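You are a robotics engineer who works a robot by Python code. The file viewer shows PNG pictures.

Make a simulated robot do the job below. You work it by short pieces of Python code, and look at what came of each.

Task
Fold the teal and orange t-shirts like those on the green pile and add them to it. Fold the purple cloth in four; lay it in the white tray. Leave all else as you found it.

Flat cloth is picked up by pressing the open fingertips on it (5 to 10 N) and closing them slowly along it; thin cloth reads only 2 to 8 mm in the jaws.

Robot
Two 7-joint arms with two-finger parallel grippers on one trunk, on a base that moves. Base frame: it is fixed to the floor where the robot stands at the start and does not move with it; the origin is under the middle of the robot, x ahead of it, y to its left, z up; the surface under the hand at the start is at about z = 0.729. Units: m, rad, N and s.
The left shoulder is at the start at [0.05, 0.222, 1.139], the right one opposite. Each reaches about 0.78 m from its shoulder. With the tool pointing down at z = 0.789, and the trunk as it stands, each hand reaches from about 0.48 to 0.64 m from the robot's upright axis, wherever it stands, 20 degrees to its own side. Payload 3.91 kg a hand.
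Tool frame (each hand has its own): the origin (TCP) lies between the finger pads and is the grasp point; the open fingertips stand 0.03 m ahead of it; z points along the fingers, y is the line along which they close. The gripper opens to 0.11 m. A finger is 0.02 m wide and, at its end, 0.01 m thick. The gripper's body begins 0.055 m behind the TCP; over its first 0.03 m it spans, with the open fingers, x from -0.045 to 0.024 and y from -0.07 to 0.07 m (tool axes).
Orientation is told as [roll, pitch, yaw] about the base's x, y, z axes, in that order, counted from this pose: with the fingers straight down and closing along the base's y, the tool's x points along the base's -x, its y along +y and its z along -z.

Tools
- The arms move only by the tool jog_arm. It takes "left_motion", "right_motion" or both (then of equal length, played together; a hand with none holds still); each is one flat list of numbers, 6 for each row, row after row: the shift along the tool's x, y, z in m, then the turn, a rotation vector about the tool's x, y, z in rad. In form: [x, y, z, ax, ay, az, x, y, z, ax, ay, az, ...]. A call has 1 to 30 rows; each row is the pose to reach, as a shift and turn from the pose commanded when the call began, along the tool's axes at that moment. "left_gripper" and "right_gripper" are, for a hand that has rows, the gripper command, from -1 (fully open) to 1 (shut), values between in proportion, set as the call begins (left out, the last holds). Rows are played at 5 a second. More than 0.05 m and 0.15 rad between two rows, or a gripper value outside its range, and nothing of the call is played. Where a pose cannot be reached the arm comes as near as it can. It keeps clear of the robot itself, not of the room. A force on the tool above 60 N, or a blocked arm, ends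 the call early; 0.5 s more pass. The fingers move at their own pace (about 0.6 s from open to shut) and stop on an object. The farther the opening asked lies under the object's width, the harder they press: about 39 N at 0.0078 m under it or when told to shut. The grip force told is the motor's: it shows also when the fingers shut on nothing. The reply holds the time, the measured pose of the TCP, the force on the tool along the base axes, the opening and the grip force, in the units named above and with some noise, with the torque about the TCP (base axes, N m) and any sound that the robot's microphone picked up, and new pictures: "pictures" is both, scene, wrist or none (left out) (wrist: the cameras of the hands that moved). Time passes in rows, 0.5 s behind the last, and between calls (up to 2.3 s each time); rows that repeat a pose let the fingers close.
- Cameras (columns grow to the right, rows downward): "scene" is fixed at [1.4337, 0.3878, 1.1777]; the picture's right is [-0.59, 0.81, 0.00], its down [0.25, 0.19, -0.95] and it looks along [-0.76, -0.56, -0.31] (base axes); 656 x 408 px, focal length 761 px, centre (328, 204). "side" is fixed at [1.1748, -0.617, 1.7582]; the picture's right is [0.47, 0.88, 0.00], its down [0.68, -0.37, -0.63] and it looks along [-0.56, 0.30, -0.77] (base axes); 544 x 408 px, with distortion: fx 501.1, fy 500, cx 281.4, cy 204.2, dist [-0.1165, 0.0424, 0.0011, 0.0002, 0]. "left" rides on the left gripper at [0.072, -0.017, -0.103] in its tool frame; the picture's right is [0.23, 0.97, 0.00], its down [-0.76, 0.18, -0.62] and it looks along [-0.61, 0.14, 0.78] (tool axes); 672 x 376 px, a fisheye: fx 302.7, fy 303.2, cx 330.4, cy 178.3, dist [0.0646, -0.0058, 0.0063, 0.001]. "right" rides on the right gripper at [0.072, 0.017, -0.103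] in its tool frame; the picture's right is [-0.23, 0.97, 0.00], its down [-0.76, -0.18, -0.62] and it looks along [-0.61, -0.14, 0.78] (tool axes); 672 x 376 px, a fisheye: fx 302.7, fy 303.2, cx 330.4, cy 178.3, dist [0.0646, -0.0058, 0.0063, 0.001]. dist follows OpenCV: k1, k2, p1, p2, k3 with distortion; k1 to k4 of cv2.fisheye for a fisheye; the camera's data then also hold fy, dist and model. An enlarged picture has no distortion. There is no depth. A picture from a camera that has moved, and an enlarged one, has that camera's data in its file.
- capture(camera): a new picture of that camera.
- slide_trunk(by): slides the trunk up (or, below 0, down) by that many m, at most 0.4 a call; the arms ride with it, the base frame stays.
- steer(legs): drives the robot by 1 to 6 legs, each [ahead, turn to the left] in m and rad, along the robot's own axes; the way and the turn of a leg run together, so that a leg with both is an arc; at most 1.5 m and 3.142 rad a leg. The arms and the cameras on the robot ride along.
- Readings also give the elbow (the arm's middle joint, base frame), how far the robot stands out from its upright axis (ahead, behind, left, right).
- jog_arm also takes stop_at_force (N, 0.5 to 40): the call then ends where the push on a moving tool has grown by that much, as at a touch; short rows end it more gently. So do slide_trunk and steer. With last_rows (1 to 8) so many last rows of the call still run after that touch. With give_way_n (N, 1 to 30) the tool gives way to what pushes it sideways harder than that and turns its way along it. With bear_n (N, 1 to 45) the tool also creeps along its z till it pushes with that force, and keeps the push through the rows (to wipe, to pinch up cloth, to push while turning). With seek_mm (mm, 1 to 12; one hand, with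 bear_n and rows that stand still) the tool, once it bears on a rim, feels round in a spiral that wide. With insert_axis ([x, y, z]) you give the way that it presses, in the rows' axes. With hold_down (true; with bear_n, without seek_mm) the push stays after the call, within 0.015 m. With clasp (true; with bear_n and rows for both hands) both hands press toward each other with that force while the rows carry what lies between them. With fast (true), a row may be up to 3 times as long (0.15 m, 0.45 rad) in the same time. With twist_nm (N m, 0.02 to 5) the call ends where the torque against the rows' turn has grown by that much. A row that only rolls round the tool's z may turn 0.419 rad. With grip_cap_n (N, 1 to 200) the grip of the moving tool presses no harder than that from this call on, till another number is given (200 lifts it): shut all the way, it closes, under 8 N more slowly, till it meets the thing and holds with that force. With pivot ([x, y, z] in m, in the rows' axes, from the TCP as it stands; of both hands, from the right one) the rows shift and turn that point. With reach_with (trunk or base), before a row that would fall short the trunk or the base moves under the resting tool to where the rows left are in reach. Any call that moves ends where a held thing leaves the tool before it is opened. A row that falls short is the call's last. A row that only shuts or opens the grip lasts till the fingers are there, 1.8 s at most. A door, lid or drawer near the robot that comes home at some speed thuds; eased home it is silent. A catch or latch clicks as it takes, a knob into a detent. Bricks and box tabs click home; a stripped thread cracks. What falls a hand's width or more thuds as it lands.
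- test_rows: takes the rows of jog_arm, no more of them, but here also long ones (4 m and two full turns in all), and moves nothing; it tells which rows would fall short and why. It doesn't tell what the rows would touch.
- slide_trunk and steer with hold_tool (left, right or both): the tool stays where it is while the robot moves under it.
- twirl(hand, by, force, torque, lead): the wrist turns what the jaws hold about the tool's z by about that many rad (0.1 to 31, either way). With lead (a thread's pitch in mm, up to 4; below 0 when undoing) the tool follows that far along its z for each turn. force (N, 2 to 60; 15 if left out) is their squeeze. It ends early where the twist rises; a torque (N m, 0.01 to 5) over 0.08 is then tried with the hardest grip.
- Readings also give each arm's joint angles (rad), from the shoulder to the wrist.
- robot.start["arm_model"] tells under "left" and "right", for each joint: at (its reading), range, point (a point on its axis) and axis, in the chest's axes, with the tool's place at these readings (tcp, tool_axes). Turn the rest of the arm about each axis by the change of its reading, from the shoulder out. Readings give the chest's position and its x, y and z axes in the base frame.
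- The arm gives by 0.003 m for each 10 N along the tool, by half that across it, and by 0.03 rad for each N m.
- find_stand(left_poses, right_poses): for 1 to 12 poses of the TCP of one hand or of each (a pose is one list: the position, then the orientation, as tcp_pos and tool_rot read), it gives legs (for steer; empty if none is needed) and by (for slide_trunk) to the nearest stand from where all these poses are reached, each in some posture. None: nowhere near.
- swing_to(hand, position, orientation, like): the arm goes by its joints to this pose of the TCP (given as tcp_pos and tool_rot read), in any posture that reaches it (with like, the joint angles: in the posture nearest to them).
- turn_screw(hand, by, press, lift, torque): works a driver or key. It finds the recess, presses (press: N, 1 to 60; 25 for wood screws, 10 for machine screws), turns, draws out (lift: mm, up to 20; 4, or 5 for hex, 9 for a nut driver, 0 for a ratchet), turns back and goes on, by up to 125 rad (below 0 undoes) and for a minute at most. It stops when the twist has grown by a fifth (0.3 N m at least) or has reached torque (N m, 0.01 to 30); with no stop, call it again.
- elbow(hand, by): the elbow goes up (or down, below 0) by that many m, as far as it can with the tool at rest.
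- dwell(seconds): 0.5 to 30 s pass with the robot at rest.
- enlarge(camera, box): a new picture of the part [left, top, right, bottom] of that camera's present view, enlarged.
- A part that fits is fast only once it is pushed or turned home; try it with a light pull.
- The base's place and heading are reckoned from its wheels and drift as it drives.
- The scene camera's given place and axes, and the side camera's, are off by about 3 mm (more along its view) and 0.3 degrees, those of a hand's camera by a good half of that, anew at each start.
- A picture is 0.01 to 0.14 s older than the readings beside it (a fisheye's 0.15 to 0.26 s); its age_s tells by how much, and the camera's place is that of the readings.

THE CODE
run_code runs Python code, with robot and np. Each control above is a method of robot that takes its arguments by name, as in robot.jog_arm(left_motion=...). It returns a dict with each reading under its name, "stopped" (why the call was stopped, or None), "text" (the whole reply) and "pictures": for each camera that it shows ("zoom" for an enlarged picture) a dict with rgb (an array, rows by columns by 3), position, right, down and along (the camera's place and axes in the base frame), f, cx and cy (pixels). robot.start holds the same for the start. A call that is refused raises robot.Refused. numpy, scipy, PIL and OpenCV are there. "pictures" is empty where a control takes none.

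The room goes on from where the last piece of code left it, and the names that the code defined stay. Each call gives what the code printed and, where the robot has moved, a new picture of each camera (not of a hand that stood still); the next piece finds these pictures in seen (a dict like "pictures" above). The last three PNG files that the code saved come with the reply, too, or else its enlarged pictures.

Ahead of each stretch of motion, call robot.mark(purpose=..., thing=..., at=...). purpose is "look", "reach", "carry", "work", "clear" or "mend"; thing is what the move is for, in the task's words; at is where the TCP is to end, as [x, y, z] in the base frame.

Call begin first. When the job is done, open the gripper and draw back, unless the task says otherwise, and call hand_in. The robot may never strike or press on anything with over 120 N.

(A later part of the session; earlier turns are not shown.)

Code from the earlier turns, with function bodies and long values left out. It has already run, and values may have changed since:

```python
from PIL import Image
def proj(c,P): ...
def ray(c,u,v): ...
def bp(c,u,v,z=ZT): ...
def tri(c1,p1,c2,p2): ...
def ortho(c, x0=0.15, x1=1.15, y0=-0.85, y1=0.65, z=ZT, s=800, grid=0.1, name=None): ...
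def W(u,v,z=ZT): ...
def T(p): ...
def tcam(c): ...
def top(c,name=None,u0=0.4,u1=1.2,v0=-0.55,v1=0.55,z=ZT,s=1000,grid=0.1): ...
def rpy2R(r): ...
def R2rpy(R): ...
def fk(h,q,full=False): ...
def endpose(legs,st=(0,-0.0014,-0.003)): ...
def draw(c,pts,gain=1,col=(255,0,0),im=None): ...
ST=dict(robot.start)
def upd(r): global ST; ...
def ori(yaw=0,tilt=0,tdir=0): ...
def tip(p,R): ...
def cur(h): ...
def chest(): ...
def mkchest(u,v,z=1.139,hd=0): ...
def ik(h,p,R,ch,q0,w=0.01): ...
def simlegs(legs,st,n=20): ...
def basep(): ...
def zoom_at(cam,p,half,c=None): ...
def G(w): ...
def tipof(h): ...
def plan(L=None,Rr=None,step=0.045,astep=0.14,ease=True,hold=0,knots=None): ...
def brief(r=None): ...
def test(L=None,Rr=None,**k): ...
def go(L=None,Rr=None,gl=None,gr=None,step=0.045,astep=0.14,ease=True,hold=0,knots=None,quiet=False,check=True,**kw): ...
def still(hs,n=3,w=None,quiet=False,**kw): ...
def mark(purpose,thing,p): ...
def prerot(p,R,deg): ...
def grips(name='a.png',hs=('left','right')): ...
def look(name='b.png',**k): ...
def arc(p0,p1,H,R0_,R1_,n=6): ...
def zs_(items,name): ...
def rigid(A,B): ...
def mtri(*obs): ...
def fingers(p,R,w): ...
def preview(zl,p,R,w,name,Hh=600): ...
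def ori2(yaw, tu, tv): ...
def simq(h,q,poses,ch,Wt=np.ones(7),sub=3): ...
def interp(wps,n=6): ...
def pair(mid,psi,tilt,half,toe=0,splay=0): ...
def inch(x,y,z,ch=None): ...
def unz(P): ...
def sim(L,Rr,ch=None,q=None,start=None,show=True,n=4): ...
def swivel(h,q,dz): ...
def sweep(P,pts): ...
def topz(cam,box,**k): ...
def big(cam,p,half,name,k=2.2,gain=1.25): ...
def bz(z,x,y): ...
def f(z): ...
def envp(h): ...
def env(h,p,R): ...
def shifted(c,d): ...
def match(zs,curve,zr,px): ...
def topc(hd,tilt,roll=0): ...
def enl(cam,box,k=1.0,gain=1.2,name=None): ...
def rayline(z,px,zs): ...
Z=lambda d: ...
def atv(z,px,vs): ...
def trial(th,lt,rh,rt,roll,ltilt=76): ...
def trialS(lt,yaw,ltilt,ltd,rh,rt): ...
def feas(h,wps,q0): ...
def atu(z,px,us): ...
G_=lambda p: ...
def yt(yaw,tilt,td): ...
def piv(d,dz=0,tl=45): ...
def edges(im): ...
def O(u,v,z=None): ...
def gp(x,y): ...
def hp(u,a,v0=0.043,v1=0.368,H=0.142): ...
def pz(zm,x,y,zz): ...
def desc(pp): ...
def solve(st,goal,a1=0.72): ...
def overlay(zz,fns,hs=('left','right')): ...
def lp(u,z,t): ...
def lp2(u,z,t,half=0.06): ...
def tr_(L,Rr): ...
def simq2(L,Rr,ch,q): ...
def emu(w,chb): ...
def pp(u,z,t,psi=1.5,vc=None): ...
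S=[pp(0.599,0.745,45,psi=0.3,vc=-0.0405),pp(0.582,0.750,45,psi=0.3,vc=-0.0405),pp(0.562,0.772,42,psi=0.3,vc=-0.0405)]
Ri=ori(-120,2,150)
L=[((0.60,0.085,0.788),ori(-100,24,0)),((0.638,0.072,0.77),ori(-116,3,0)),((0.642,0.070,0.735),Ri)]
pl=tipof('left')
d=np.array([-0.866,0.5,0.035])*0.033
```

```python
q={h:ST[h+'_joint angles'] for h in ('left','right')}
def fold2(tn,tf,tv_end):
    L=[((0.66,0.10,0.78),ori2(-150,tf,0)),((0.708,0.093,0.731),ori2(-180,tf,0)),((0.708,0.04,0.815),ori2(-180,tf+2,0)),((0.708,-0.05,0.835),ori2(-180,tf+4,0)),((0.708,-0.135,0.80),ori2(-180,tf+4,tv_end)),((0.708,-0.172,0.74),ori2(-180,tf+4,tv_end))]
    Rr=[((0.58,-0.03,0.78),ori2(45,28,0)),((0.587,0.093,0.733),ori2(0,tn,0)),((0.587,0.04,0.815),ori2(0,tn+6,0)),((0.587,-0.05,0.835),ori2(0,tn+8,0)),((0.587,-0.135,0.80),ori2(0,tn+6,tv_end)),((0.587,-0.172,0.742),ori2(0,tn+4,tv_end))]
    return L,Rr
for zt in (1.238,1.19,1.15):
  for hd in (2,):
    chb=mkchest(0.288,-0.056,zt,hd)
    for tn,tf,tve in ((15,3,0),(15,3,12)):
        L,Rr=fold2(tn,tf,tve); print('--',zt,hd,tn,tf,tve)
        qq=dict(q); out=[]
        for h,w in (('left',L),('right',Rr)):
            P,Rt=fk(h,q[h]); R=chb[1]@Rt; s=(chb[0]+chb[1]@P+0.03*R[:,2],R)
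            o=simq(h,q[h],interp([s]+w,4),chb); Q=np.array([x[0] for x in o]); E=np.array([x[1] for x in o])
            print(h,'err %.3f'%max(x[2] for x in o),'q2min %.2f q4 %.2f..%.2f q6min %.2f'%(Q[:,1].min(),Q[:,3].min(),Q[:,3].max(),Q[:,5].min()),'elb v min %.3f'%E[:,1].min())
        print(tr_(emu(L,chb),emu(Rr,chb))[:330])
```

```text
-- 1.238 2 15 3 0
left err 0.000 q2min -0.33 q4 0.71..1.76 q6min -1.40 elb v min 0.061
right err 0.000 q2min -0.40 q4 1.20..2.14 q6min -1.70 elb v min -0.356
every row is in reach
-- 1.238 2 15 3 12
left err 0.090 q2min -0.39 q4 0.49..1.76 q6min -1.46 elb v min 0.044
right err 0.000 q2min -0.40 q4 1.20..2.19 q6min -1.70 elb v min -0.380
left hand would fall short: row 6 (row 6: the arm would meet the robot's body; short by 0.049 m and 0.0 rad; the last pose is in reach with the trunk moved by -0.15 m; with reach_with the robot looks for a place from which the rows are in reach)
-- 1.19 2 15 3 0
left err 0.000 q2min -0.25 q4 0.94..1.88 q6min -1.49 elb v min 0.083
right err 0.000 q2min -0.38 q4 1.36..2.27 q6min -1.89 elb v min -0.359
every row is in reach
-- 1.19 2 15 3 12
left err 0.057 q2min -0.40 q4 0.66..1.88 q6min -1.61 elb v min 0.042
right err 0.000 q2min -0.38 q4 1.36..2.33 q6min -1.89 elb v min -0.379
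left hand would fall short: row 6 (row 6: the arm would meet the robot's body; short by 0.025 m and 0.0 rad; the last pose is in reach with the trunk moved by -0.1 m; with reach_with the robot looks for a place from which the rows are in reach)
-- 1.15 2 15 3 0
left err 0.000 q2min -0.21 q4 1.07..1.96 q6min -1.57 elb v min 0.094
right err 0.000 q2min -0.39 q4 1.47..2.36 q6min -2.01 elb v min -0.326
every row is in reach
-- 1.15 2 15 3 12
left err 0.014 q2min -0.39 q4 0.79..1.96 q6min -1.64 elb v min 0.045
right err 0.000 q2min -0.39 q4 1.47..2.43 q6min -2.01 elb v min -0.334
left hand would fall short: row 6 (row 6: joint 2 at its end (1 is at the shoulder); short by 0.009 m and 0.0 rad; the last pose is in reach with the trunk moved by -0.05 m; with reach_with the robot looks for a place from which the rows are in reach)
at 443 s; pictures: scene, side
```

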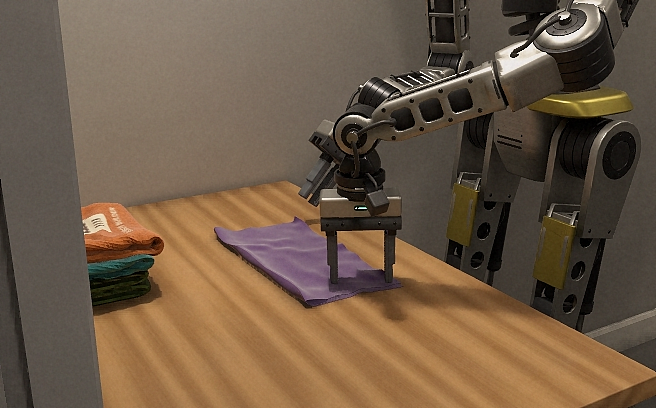

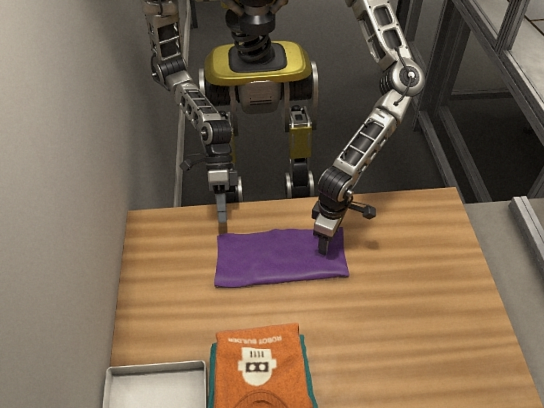

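```python
def fold2b(tn,tf,tve):
    L=[((0.68,-0.03,0.785),ori2(-150,tf+5,0)),((0.708,-0.176,0.77),ori2(-180,tf,0)),((0.708,-0.176,0.731),ori2(-180,tf,0)),((0.708,-0.13,0.81),ori2(-180,tf,tve*0.3)),((0.708,-0.04,0.835),ori2(-180,tf,tve*0.7)),((0.708,0.05,0.80),ori2(-180,tf,tve)),((0.708,0.088,0.742),ori2(-180,tf,tve))]
    Rr=[((0.58,-0.176,0.78),ori2(45,28,0)),((0.587,-0.176,0.77),ori2(0,tn+2,0)),((0.587,-0.176,0.733),ori2(0,tn,0)),((0.587,-0.13,0.81),ori2(0,tn+6,tve*0.3)),((0.587,-0.04,0.835),ori2(0,tn+6,tve*0.7)),((0.587,0.05,0.80),ori2(0,tn+4,tve)),((0.587,0.088,0.744),ori2(0,tn+2,tve))]
    return L,Rr
for zt in (1.238,1.19):
  for hd,v0 in ((2,-0.056),(6,-0.052)):
    chb=mkchest(0.288,v0,zt,hd)
    for tn,tf,tve in ((16,4,-10),(16,4,-22)):
        L,Rr=fold2b(tn,tf,tve); print('--',zt,hd,tn,tf,tve)
        for h,w in (('left',L),('right',Rr)):
            P,Rt=fk(h,q[h]); R=chb[1]@Rt; s=(chb[0]+chb[1]@P+0.03*R[:,2],R)
            o=simq(h,q[h],interp([s]+w,4),chb); Q=np.array([x[0] for x in o]); E=np.array([x[1] for x in o])
            print(h,'err %.3f'%max(x[2] for x in o),'q2min %.2f q4 %.2f..%.2f q6min %.2f'%(Q[:,1].min(),Q[:,3].min(),Q[:,3].max(),Q[:,5].min()),'elb v min %.3f'%E[:,1].min(),E[3::4,1].round(2))
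        print(tr_(emu(L,chb),emu(Rr,chb))[:200])
```

```text
-- 1.238 2 16 4 -10
left err 0.020 q2min -0.38 q4 0.54..1.62 q6min -1.49 elb v min 0.046 [0.24 0.06 0.05 0.14 0.24 0.31 0.32]
right err 0.000 q2min -0.40 q4 1.08..2.16 q6min -1.66 elb v min -0.279 [-0.23 -0.16 -0.17 -0.16 -0.15 -0.15 -0.14]
left hand would fall short: row 3 (row 3: the arm would meet the robot's body; short by 0.026 m and 0.0 rad; another posture of the arm reaches the last pose; with reach_with the robot looks for a pla
-- 1.238 2 16 4 -22
left err 0.020 q2min -0.38 q4 0.54..1.63 q6min -1.42 elb v min 0.046 [0.24 0.06 0.05 0.15 0.26 0.33 0.33]
right err 0.092 q2min -0.40 q4 0.84..2.16 q6min -1.88 elb v min -0.279 [-0.23 -0.16 -0.17 -0.16 -0.15 -0.14 -0.14]
left hand would fall short: row 3 (row 3: the arm would meet the robot's body; short by 0.026 m and 0.0 rad; another posture of the arm reaches the last pose; with reach_with the robot looks for a pla
-- 1.238 6 16 4 -10
left err 0.077 q2min -0.40 q4 0.49..1.55 q6min -1.34 elb v min 0.063 [0.24 0.07 0.06 0.14 0.24 0.32 0.32]
right err 0.000 q2min -0.40 q4 1.16..2.20 q6min -1.65 elb v min -0.278 [-0.23 -0.16 -0.17 -0.16 -0.15 -0.14 -0.13]
left hand would fall short: row 2, 3 (row 2: the arm would meet the robot's body; short by 0.017 m and 0.052 rad; another posture of the arm reaches the last pose; with reach_with the robot looks for 
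-- 1.238 6 16 4 -22
left err 0.077 q2min -0.40 q4 0.49..1.56 q6min -1.34 elb v min 0.063 [0.24 0.07 0.06 0.15 0.26 0.33 0.34]
right err 0.038 q2min -0.40 q4 0.87..2.20 q6min -1.85 elb v min -0.278 [-0.23 -0.16 -0.17 -0.16 -0.15 -0.13 -0.12]
left hand would fall short: row 2, 3 (row 2: the arm would meet the robot's body; short by 0.017 m and 0.052 rad; another posture of the arm reaches the last pose; with reach_with the robot looks for 
-- 1.19 2 16 4 -10
left err 0.000 q2min -0.30 q4 0.81..1.73 q6min -1.45 elb v min 0.069 [0.25 0.08 0.07 0.15 0.26 0.33 0.34]
right err 0.000 q2min -0.40 q4 1.25..2.32 q6min -1.84 elb v min -0.279 [-0.22 -0.16 -0.17 -0.16 -0.15 -0.14 -0.14]
every row is in reach
-- 1.19 2 16 4 -22
left err 0.000 q2min -0.30 q4 0.81..1.74 q6min -1.45 elb v min 0.069 [0.25 0.08 0.07 0.17 0.28 0.36 0.36]
right err 0.050 q2min -0.40 q4 1.00..2.32 q6min -1.99 elb v min -0.279 [-0.22 -0.16 -0.17 -0.16 -0.15 -0.14 -0.14]
right hand would fall short: row 7 (row 7: the arm would meet the robot's body; short by 0.053 m and 0.035 rad; no clear posture reaches the last pose from here; it does with the tool turned by [0.244
-- 1.19 6 16 4 -10
left err 0.019 q2min -0.40 q4 0.66..1.66 q6min -1.45 elb v min 0.063 [0.24 0.07 0.06 0.15 0.25 0.33 0.34]
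right err 0.000 q2min -0.40 q4 1.33..2.36 q6min -1.82 elb v min -0.278 [-0.22 -0.16 -0.17 -0.16 -0.15 -0.14 -0.13]
left hand would fall short: row 3 (row 3: the arm would meet the robot's body; short by 0.037 m and 0.0 rad; another posture of the arm reaches the last pose; with reach_with the robot looks for a pla
-- 1.19 6 16 4 -22
left err 0.019 q2min -0.40 q4 0.66..1.67 q6min -1.45 elb v min 0.063 [0.24 0.07 0.06 0.16 0.27 0.35 0.36]
right err 0.002 q2min -0.40 q4 1.05..2.36 q6min -2.00 elb v min -0.278 [-0.22 -0.16 -0.17 -0.16 -0.15 -0.13 -0.12]
left hand would fall short: row 3 (row 3: the arm would meet the robot's body; short by 0.037 m and 0.0 rad; another posture of the arm reaches the last pose; with reach_with the robot looks for a pla
at 443 s; pictures: scene, side
```

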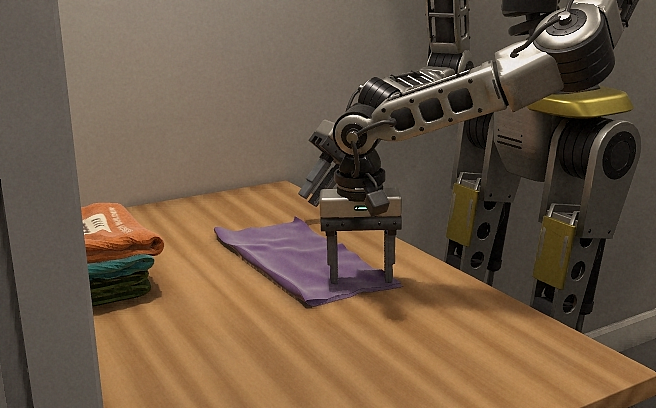

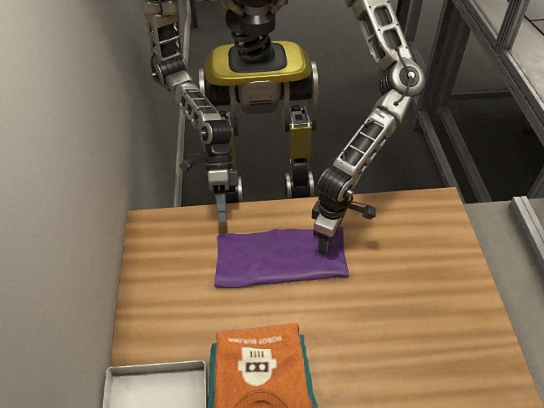

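```python
mark('reach','purple cloth',(0.648,-0.176,0.732))
L=[((0.614,0.084,0.76),ori(-122,3,0)),((0.60,0.0,0.815),ori2(-145,6,0)),((0.573,-0.176,0.826),ori2(-180,5,0))]
Rr=[((0.555,-0.175,0.78),ori2(84,41,0)),((0.50,-0.178,0.815),ori2(48,32,0)),((0.452,-0.181,0.826),ori2(0,19,0))]
res=sim(L,Rr); test(L,Rr)
chb=mkchest(0.288,-0.057,1.188,2.1)
L2,R2=fold2b(16,4,-10)
for i in range(2,7): res=sim(L2[i:i+1],R2[i:i+1],ch=chb,q=res)
```

```text
left elbow v 0.087..0.281 zmin 1.066 err 0.0001 0.000 end q [ 1.09 -0.21 -1.61  1.03  1.04 -1.37 -1.86] elb [0.451 0.087 1.104]
right elbow v -0.302..-0.169 zmin 0.946 err 0.0000 0.000 end q [-0.49 -0.39 -0.2   2.27 -0.43 -1.47 -0.07] elb [ 0.096 -0.169  0.987]
{'left': 13, 'right': 13} every row is in reach
left elbow v 0.069..0.088 zmin 1.038 err 0.0000 0.000 end q [ 1.01 -0.3  -1.64  0.82  1.03 -1.27 -1.95] elb [0.569 0.069 1.038]
right elbow v -0.169..-0.165 zmin 0.932 err 0.0000 0.000 end q [-0.46 -0.38 -0.14  2.13 -0.38 -1.4  -0.05] elb [ 0.238 -0.169  0.932]
left elbow v 0.094..0.153 zmin 1.043 err 0.0000 0.000 end q [ 1.13 -0.01 -1.55  1.31  1.09 -1.42 -1.83] elb [0.6   0.153 1.062]
right elbow v -0.161..-0.157 zmin 0.937 err 0.0000 0.000 end q [-0.5  -0.4  -0.45  2.27 -0.66 -1.5   0.08] elb [ 0.228 -0.157  0.942]
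left elbow v 0.180..0.256 zmin 1.063 err 0.0000 0.000 end q [ 1.15  0.34 -1.49  1.65  1.13 -1.4  -1.87] elb [0.589 0.256 1.071]
right elbow v -0.155..-0.151 zmin 0.928 err 0.0000 0.000 end q [-0.3  -0.4  -0.77  2.04 -0.84 -1.72  0.38] elb [ 0.275 -0.151  0.928]
left elbow v 0.277..0.332 zmin 1.066 err 0.0000 0.000 end q [ 1.06  0.62 -1.49  1.74  1.15 -1.24 -2.05] elb [0.546 0.332 1.066]
right elbow v -0.150..-0.145 zmin 0.920 err 0.0000 0.000 end q [ 0.03 -0.4  -0.97  1.59 -0.61 -1.84  0.82] elb [ 0.36  -0.145  0.921]
left elbow v 0.336..0.344 zmin 1.050 err 0.0000 0.000 end q [ 0.97  0.67 -1.52  1.63  1.11 -1.1  -2.17] elb [0.527 0.344 1.05 ]
right elbow v -0.145..-0.142 zmin 0.922 err 0.0000 0.000 end q [ 0.23 -0.4  -1.1   1.25 -0.33 -1.74  1.1 ] elb [ 0.41  -0.142  0.93 ]
at 443 s; pictures: scene, side
```

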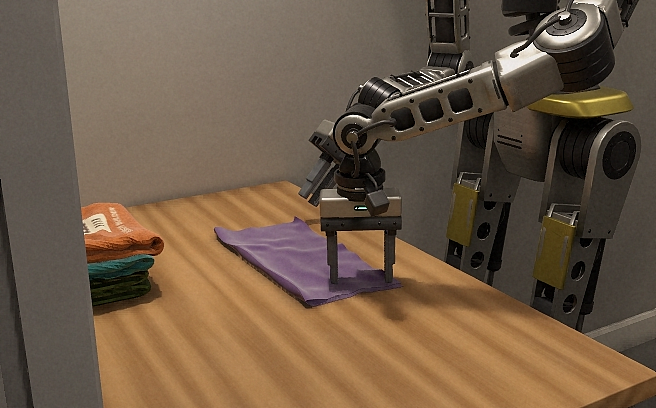

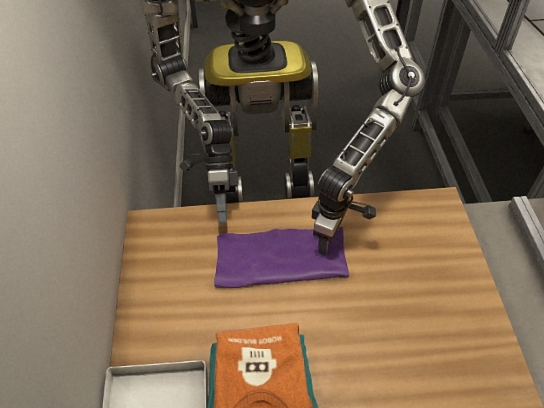

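```python
r=go(L,Rr,gr=0.034,grip_cap_n=200)
assert T(ST['right_elbow'])[1]>-0.33
r=upd(robot.steer(legs=[[0.135,0.0]]))
r=upd(robot.slide_trunk(by=-0.05)); brief(r)
zL=enl('left',[200,20,470,220],k=1.3,gain=1.3); zR=enl('right',[200,20,470,220],k=1.3,gain=1.3)
Image.fromarray(np.hstack([zL['im'],zR['im']])).save('a.png')
zp=enl('scene',[200,170,450,330],k=1.8,gain=1.5,name='b.png')
```

```text
left tip [ 0.573 -0.176  0.822] w 0.066 F [1.  2.9 0.9] elb [0.45  0.083 1.101] q [ 1.08 -0.23 -1.6   1.    1.04 -1.38 -1.88]
right tip [ 0.452 -0.181  0.826] w 0.0335 F [-1.  -0.6 -1. ] elb [ 0.146 -0.325  0.949] q [-0.28  0.17 -0.49  2.27 -0.16 -1.66  0.51]
t 446.2 chest [ 0.153 -0.062  1.237] hd 2.1
  >> ["left joints allow a turn about the tool's z of: [1.222, -4.363]", "right joints allow a turn about the tool's z of: [0.0, -5.411]"]
left tip [ 0.705 -0.17   0.772] w 0.066 F [-1.1  1.6  0.7] elb [0.582 0.089 1.052] q [ 1.08 -0.22 -1.6   1.    1.04 -1.37 -1.87]
right tip [ 0.584 -0.176  0.776] w 0.0335 F [-1.5 -1.8 -1.4] elb [ 0.285 -0.333  0.9  ] q [-0.26  0.21 -0.52  2.27 -0.13 -1.66  0.56]
t 449.6 chest [ 0.285 -0.057  1.188] hd 2.0
at 450 s; pictures: scene, right, left, side, a.png, b.png
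```

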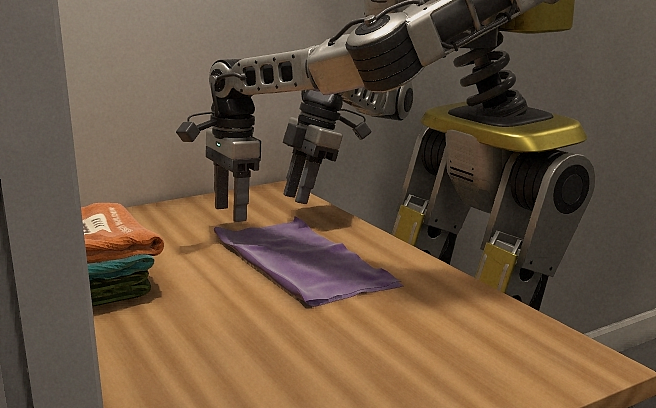

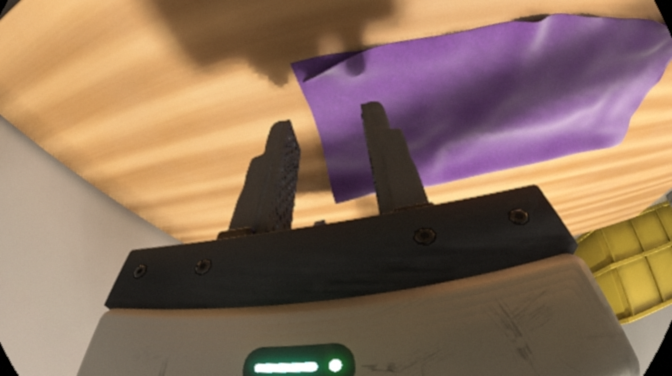

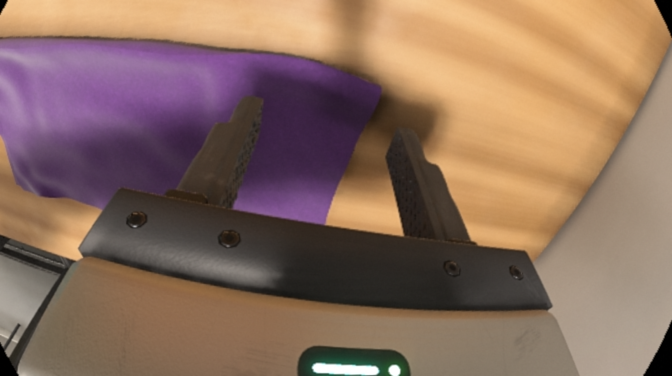

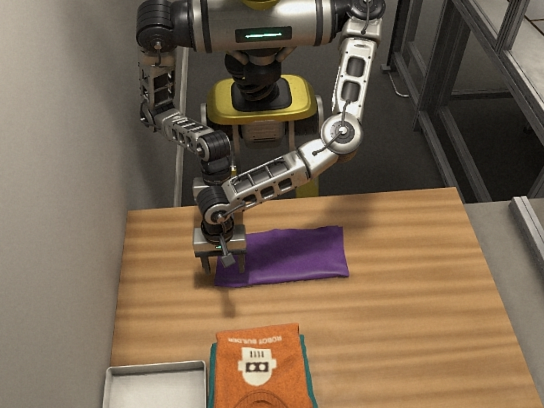

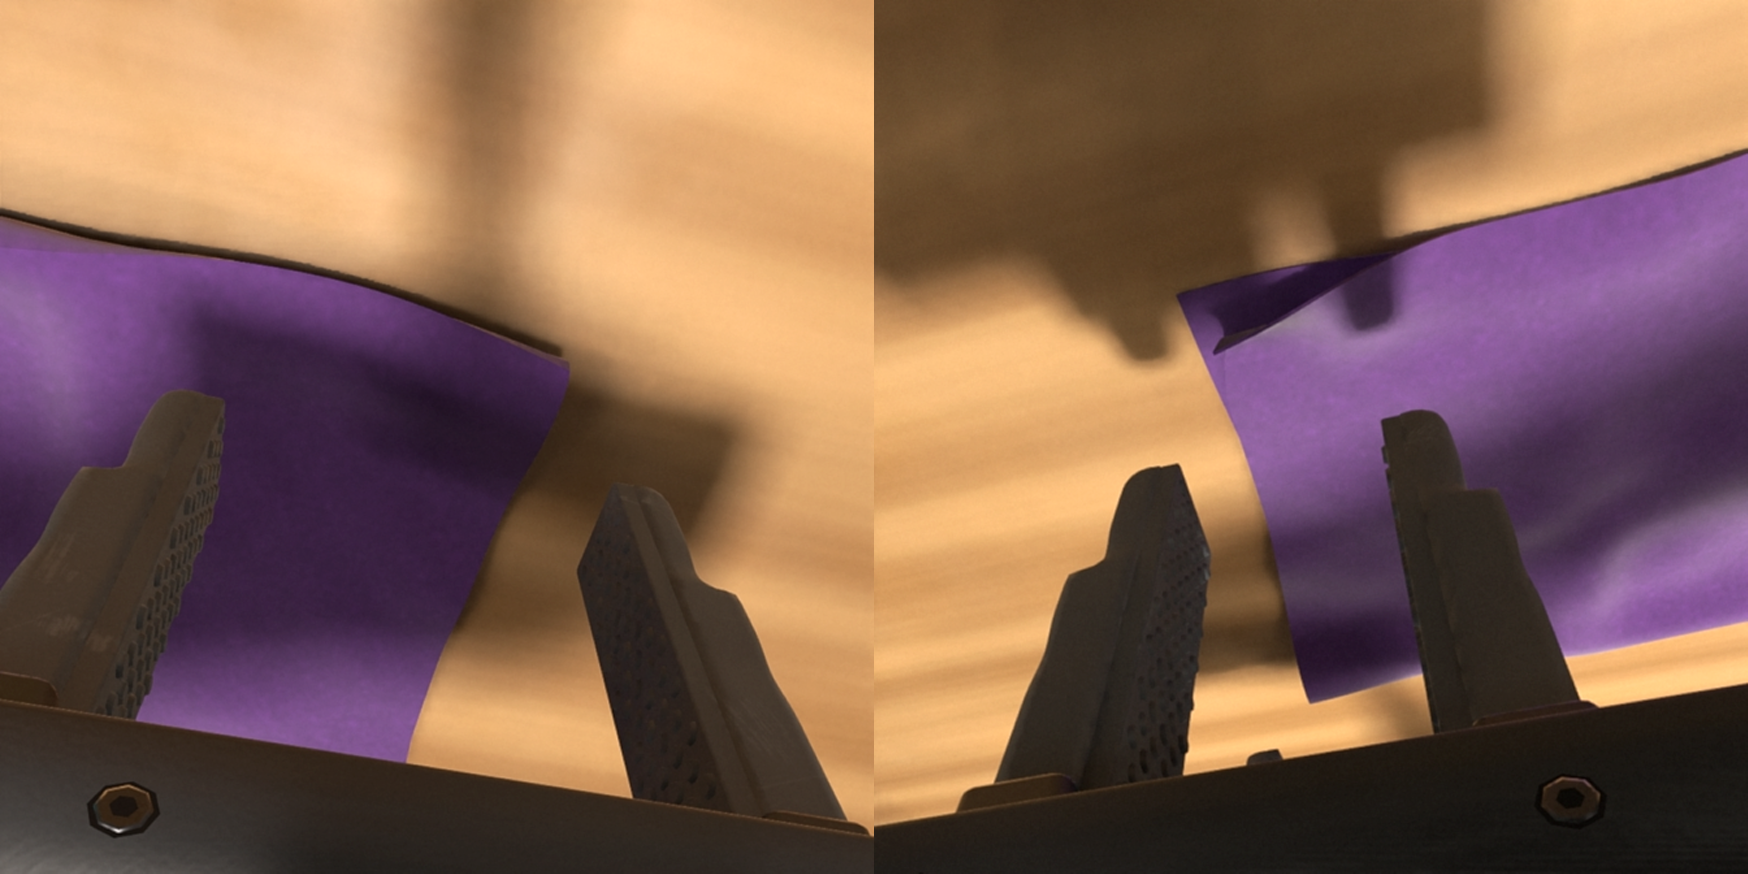

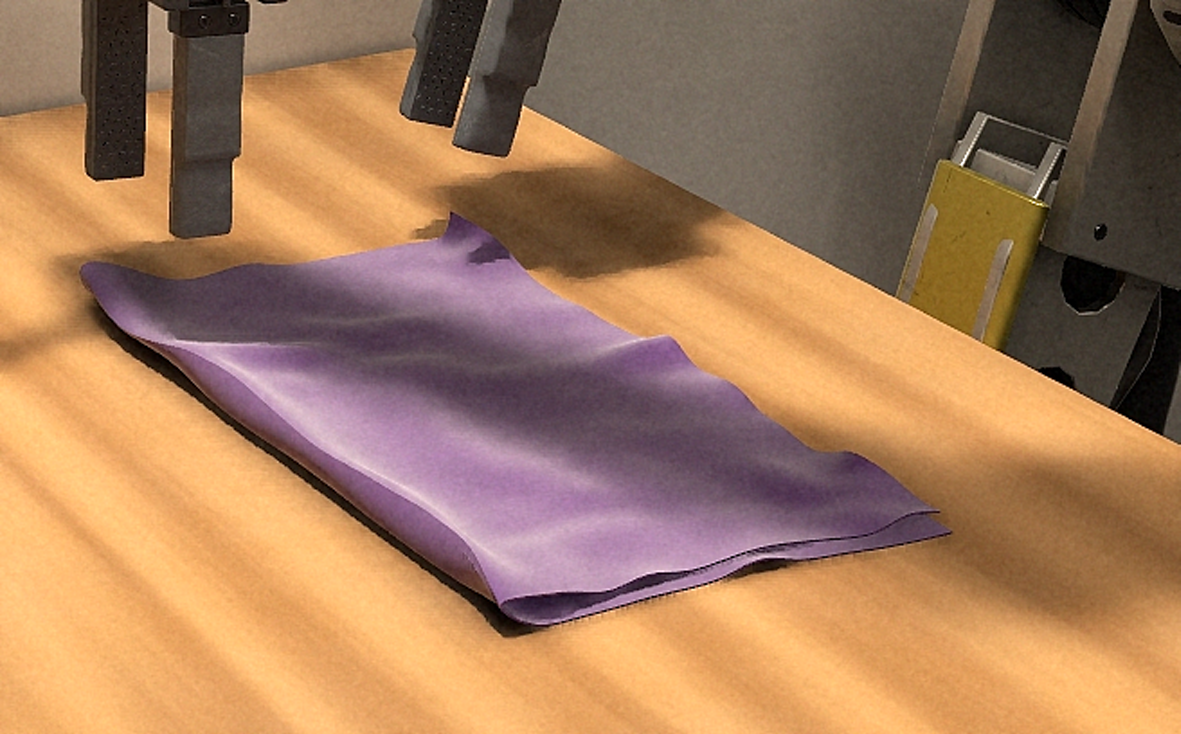

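```python
for p,zz in [((569,368),0.738),((520,490),0.733),((470,600),0.733),((400,297),0.736)]: print('L',p,pz(zL,*p,zz))
for p,zz in [((303,294),0.7305),((341,353),0.742),((352,400),0.732),((370,450),0.732),((560,235),0.731)]: print('R',p,pz(zR,*p,zz))
print(mtri(bz(zR,341,353),bz(zp,453,212)))
print('left end (true)',pz(zp,950,533,0.7305),pz(zp,938,512,0.733),pz(zp,500,607,0.735))
L2,R2=fold2b(16,4,-10); res=None
for i in range(2,7): res=sim(L2[i:i+1],R2[i:i+1],q=res)
test(L2[2:],R2[2:])
```

```text
L (569, 368) [ 0.722 -0.197  0.738]
L (520, 490) [ 0.692 -0.197  0.733]
L (470, 600) [ 0.661 -0.193  0.733]
L (400, 297) [ 0.727 -0.161  0.736]
R (303, 294) [ 0.573 -0.193  0.73 ]
R (341, 353) [ 0.58  -0.187  0.742]
R (352, 400) [ 0.601 -0.191  0.732]
R (370, 450) [ 0.617 -0.191  0.732]
R (560, 235) [ 0.574 -0.142  0.731]
(array([ 0.58 , -0.188,  0.743]), [0.0014, 0.0014])
left end (true) [0.575 0.12  0.73 ] [0.573 0.11  0.733] [0.724 0.103 0.735]
left elbow v 0.068..0.085 zmin 1.039 err 0.0000 0.000 end q [ 1.01 -0.3  -1.63  0.81  1.03 -1.26 -1.96] elb [0.567 0.068 1.039]
right elbow v -0.333..-0.332 zmin 0.899 err 0.0000 0.000 end q [-0.25  0.21 -0.5   2.12 -0.09 -1.56  0.57] elb [ 0.288 -0.332  0.899]
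left elbow v 0.093..0.152 zmin 1.043 err 0.0000 0.000 end q [ 1.13 -0.01 -1.55  1.31  1.09 -1.42 -1.84] elb [0.598 0.152 1.062]
right elbow v -0.323..-0.291 zmin 0.892 err 0.0000 0.000 end q [-0.17  0.08 -0.7   2.26 -0.35 -1.8   0.59] elb [ 0.307 -0.291  0.892]
left elbow v 0.179..0.255 zmin 1.063 err 0.0000 0.000 end q [ 1.14  0.34 -1.49  1.64  1.14 -1.4  -1.87] elb [0.587 0.255 1.07 ]
right elbow v -0.270..-0.209 zmin 0.891 err 0.0000 0.000 end q [-0.03 -0.18 -0.91  2.03 -0.55 -1.95  0.66] elb [ 0.344 -0.209  0.897]
left elbow v 0.276..0.331 zmin 1.066 err 0.0000 0.000 end q [ 1.06  0.62 -1.48  1.73  1.15 -1.24 -2.05] elb [0.544 0.331 1.066]
right elbow v -0.194..-0.148 zmin 0.901 err 0.0000 0.000 end q [ 0.06 -0.39 -0.99  1.58 -0.57 -1.86  0.84] elb [ 0.366 -0.148  0.92 ]
left elbow v 0.335..0.343 zmin 1.050 err 0.0000 0.000 end q [ 0.97  0.67 -1.52  1.62  1.12 -1.1  -2.18] elb [0.525 0.343 1.05 ]
right elbow v -0.148..-0.143 zmin 0.921 err 0.0000 0.000 end q [ 0.25 -0.4  -1.11  1.24 -0.31 -1.74  1.11] elb [ 0.412 -0.143  0.931]
{'left': 10, 'right': 10} every row is in reach
at 450 s; pictures: scene, side
```

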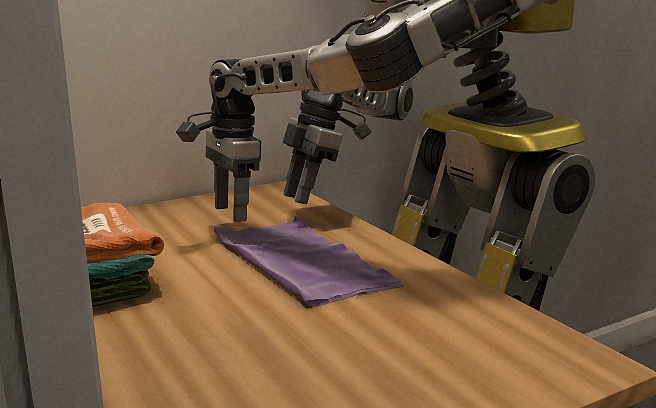

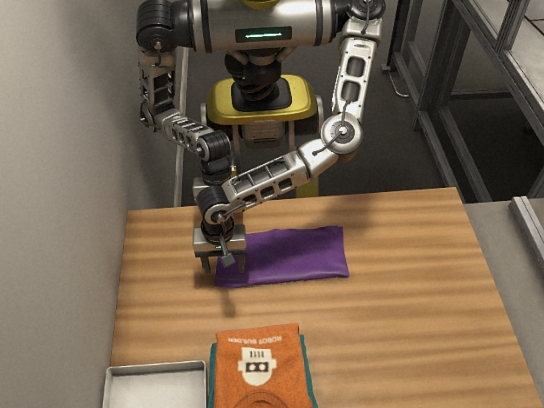

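```python
L=[((0.709,-0.175,0.752),ori2(-181,4,0)),((0.709,-0.175,0.7345),None)]
Rr=[((0.593,-0.169,0.756),ori2(0,15,0)),((0.593,-0.169,0.737),None)]
r=go(L,Rr,gl=0.034,gr=0.034,step=0.013,grip_cap_n=200)
r=still(('left','right'),n=4,bear_n=8)
grips('a.png')
```

```text
left tip [ 0.709 -0.175  0.734] w 0.0338 F [-0.5  3.3 -0.8] elb [0.568 0.071 1.039] q [ 1.01 -0.29 -1.63  0.83  1.03 -1.27 -1.98]
right tip [ 0.593 -0.169  0.738] w 0.0335 F [-1.5 -1.  -0.3] elb [ 0.298 -0.323  0.896] q [-0.22  0.18 -0.5   2.11 -0.09 -1.61  0.56]
t 451.5 chest [ 0.285 -0.057  1.188] hd 2.0
  >> ["left joints allow a turn about the tool's z of: [1.047, -3.665]", "right joints allow a turn about the tool's z of: [0.175, -5.236]"]
left tip [ 0.708 -0.175  0.731] w 0.0338 F [-0.4  4.1  8.6] elb [0.566 0.068 1.038] q [ 1.01 -0.3  -1.62  0.8   1.02 -1.26 -1.99]
right tip [ 0.595 -0.169  0.734] w 0.0335 F [-4.2 -2.3  9.1] elb [ 0.299 -0.323  0.896] q [-0.22  0.18 -0.5   2.09 -0.09 -1.59  0.55]
t 452.5 chest [ 0.284 -0.057  1.188] hd 2.0
  >> ["left joints allow a turn about the tool's z of: [1.047, -3.491]", "right joints allow a turn about the tool's z of: [0.175, -5.236]"]
at 453 s; pictures: scene, right, left, side, a.png
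```

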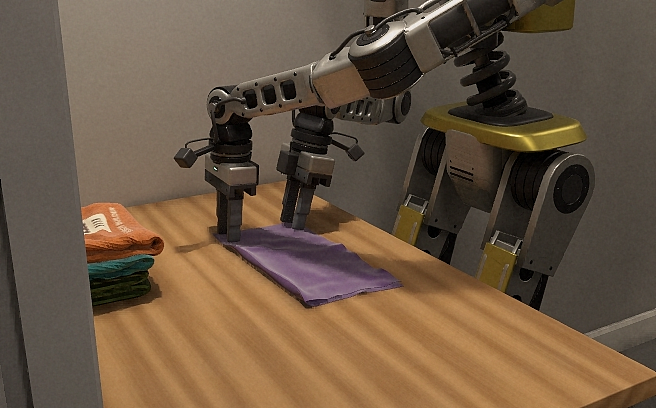

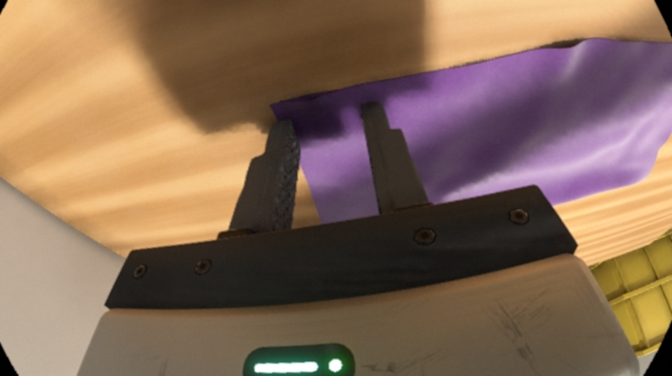

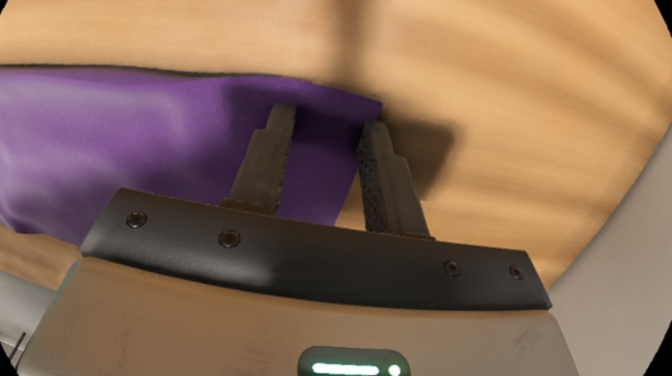

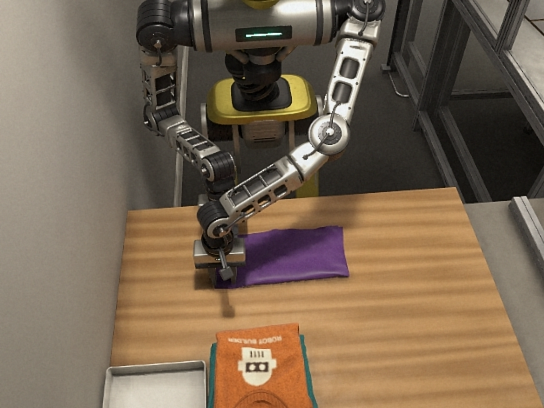

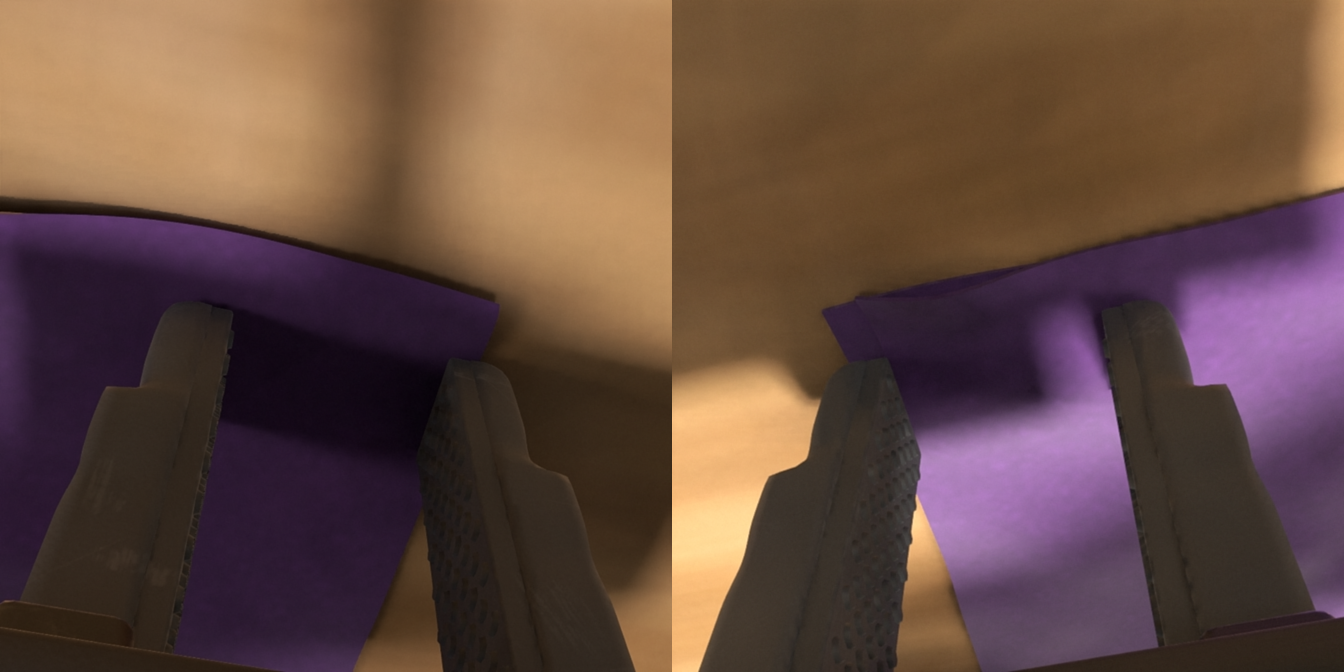

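```python
pl,pr=tipof('left'),tipof('right')
r=go([(pl+[0,0.013,0],None)],[(pr+[0,0.013,0],None)],gl=0,gr=0,step=0.0045,ease=False,hold=2,bear_n=8,grip_cap_n=35)
grips('a.png')
```

```text
left tip [ 0.707 -0.165  0.731] w 0.0025 F [-1.8  0.7  8.8] elb [0.57  0.083 1.035] q [ 1.01 -0.24 -1.62  0.88  1.02 -1.27 -1.97]
right tip [ 0.596 -0.156  0.734] w 0.0015 F [-0.1 -3.3  8. ] elb [ 0.301 -0.313  0.894] q [-0.2   0.15 -0.53  2.07 -0.13 -1.6   0.57]
t 453.7 chest [ 0.284 -0.057  1.188] hd 2.0
  >> ["left joints allow a turn about the tool's z of: [1.047, -4.712]", "right joints allow a turn about the tool's z of: [0.0, -5.236]"]
at 454 s; pictures: scene, right, left, side, a.png
```

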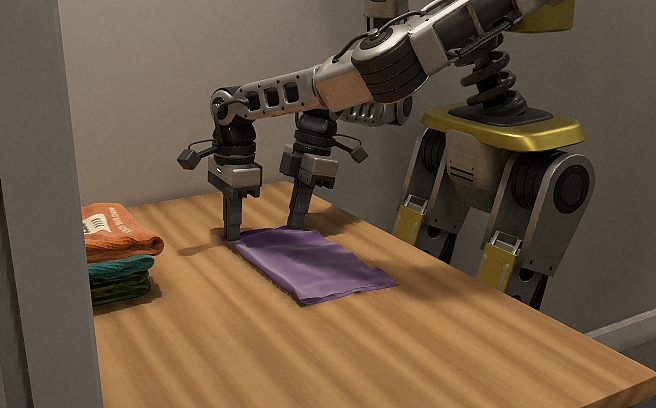

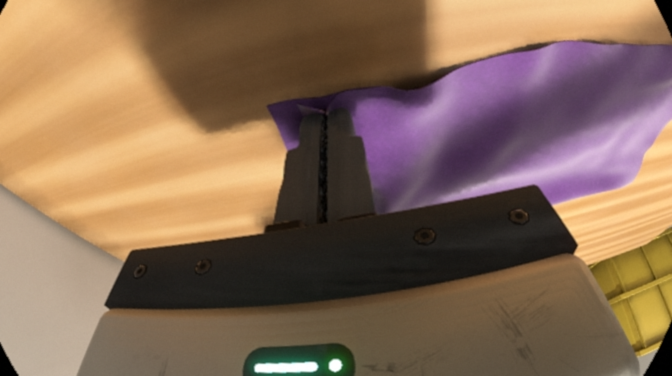

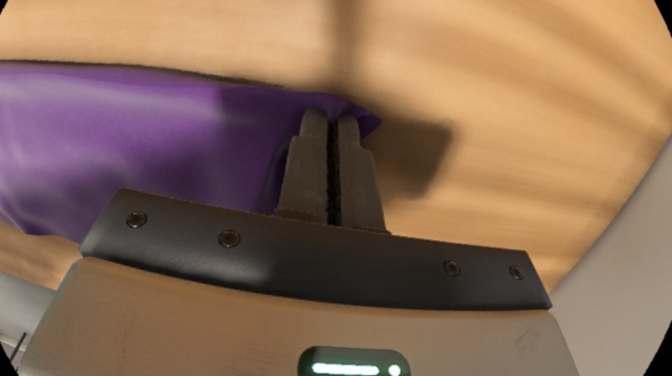

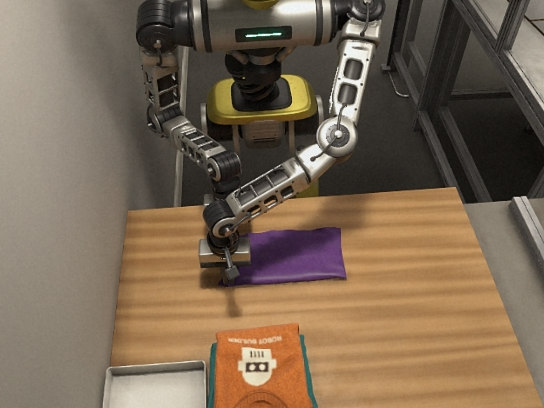

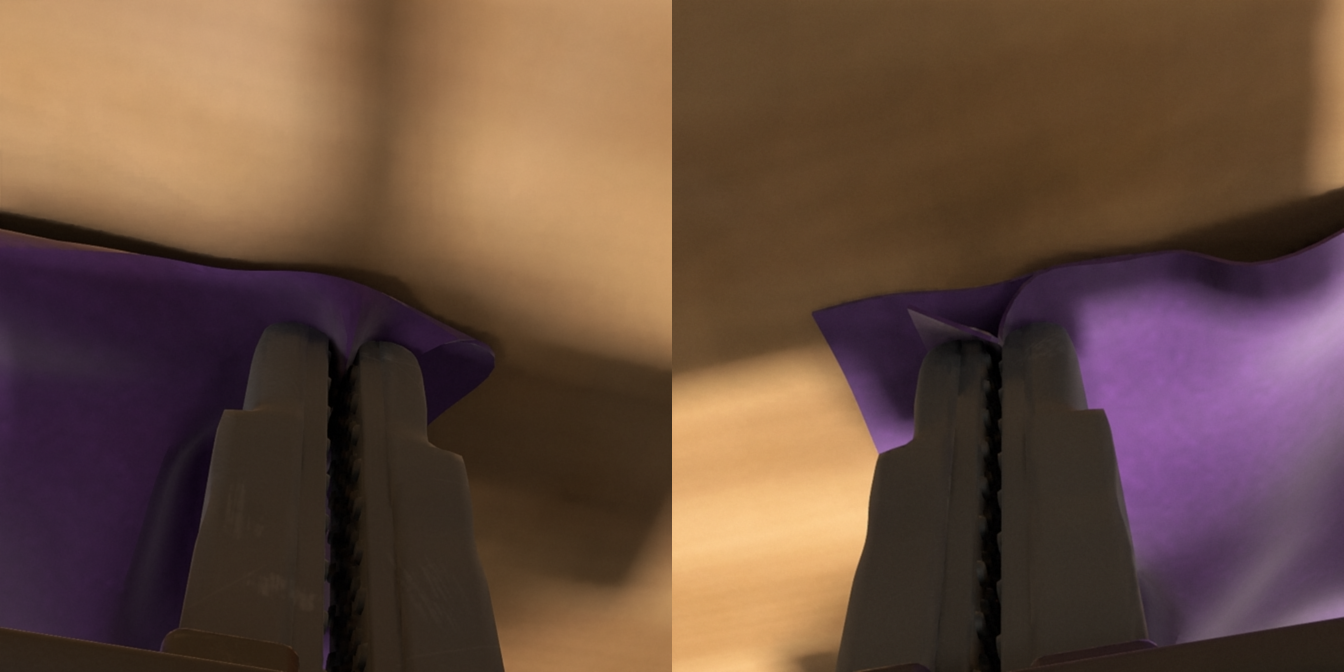

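```python
zL=enl('left',[260,50,420,180],k=1.3,gain=2.0); zR=enl('right',[240,50,400,180],k=1.3,gain=2.0)
Image.fromarray(np.hstack([zL['im'],zR['im']])).save('a.png')
z5=enl('scene',[210,205,330,265],k=1.8,gain=1.7,name='b.png')
z6=enl('side',[200,235,270,295],k=1.5,gain=1.8,name='c.png')
```

```text
at 454 s; pictures: a.png, b.png, c.png
```

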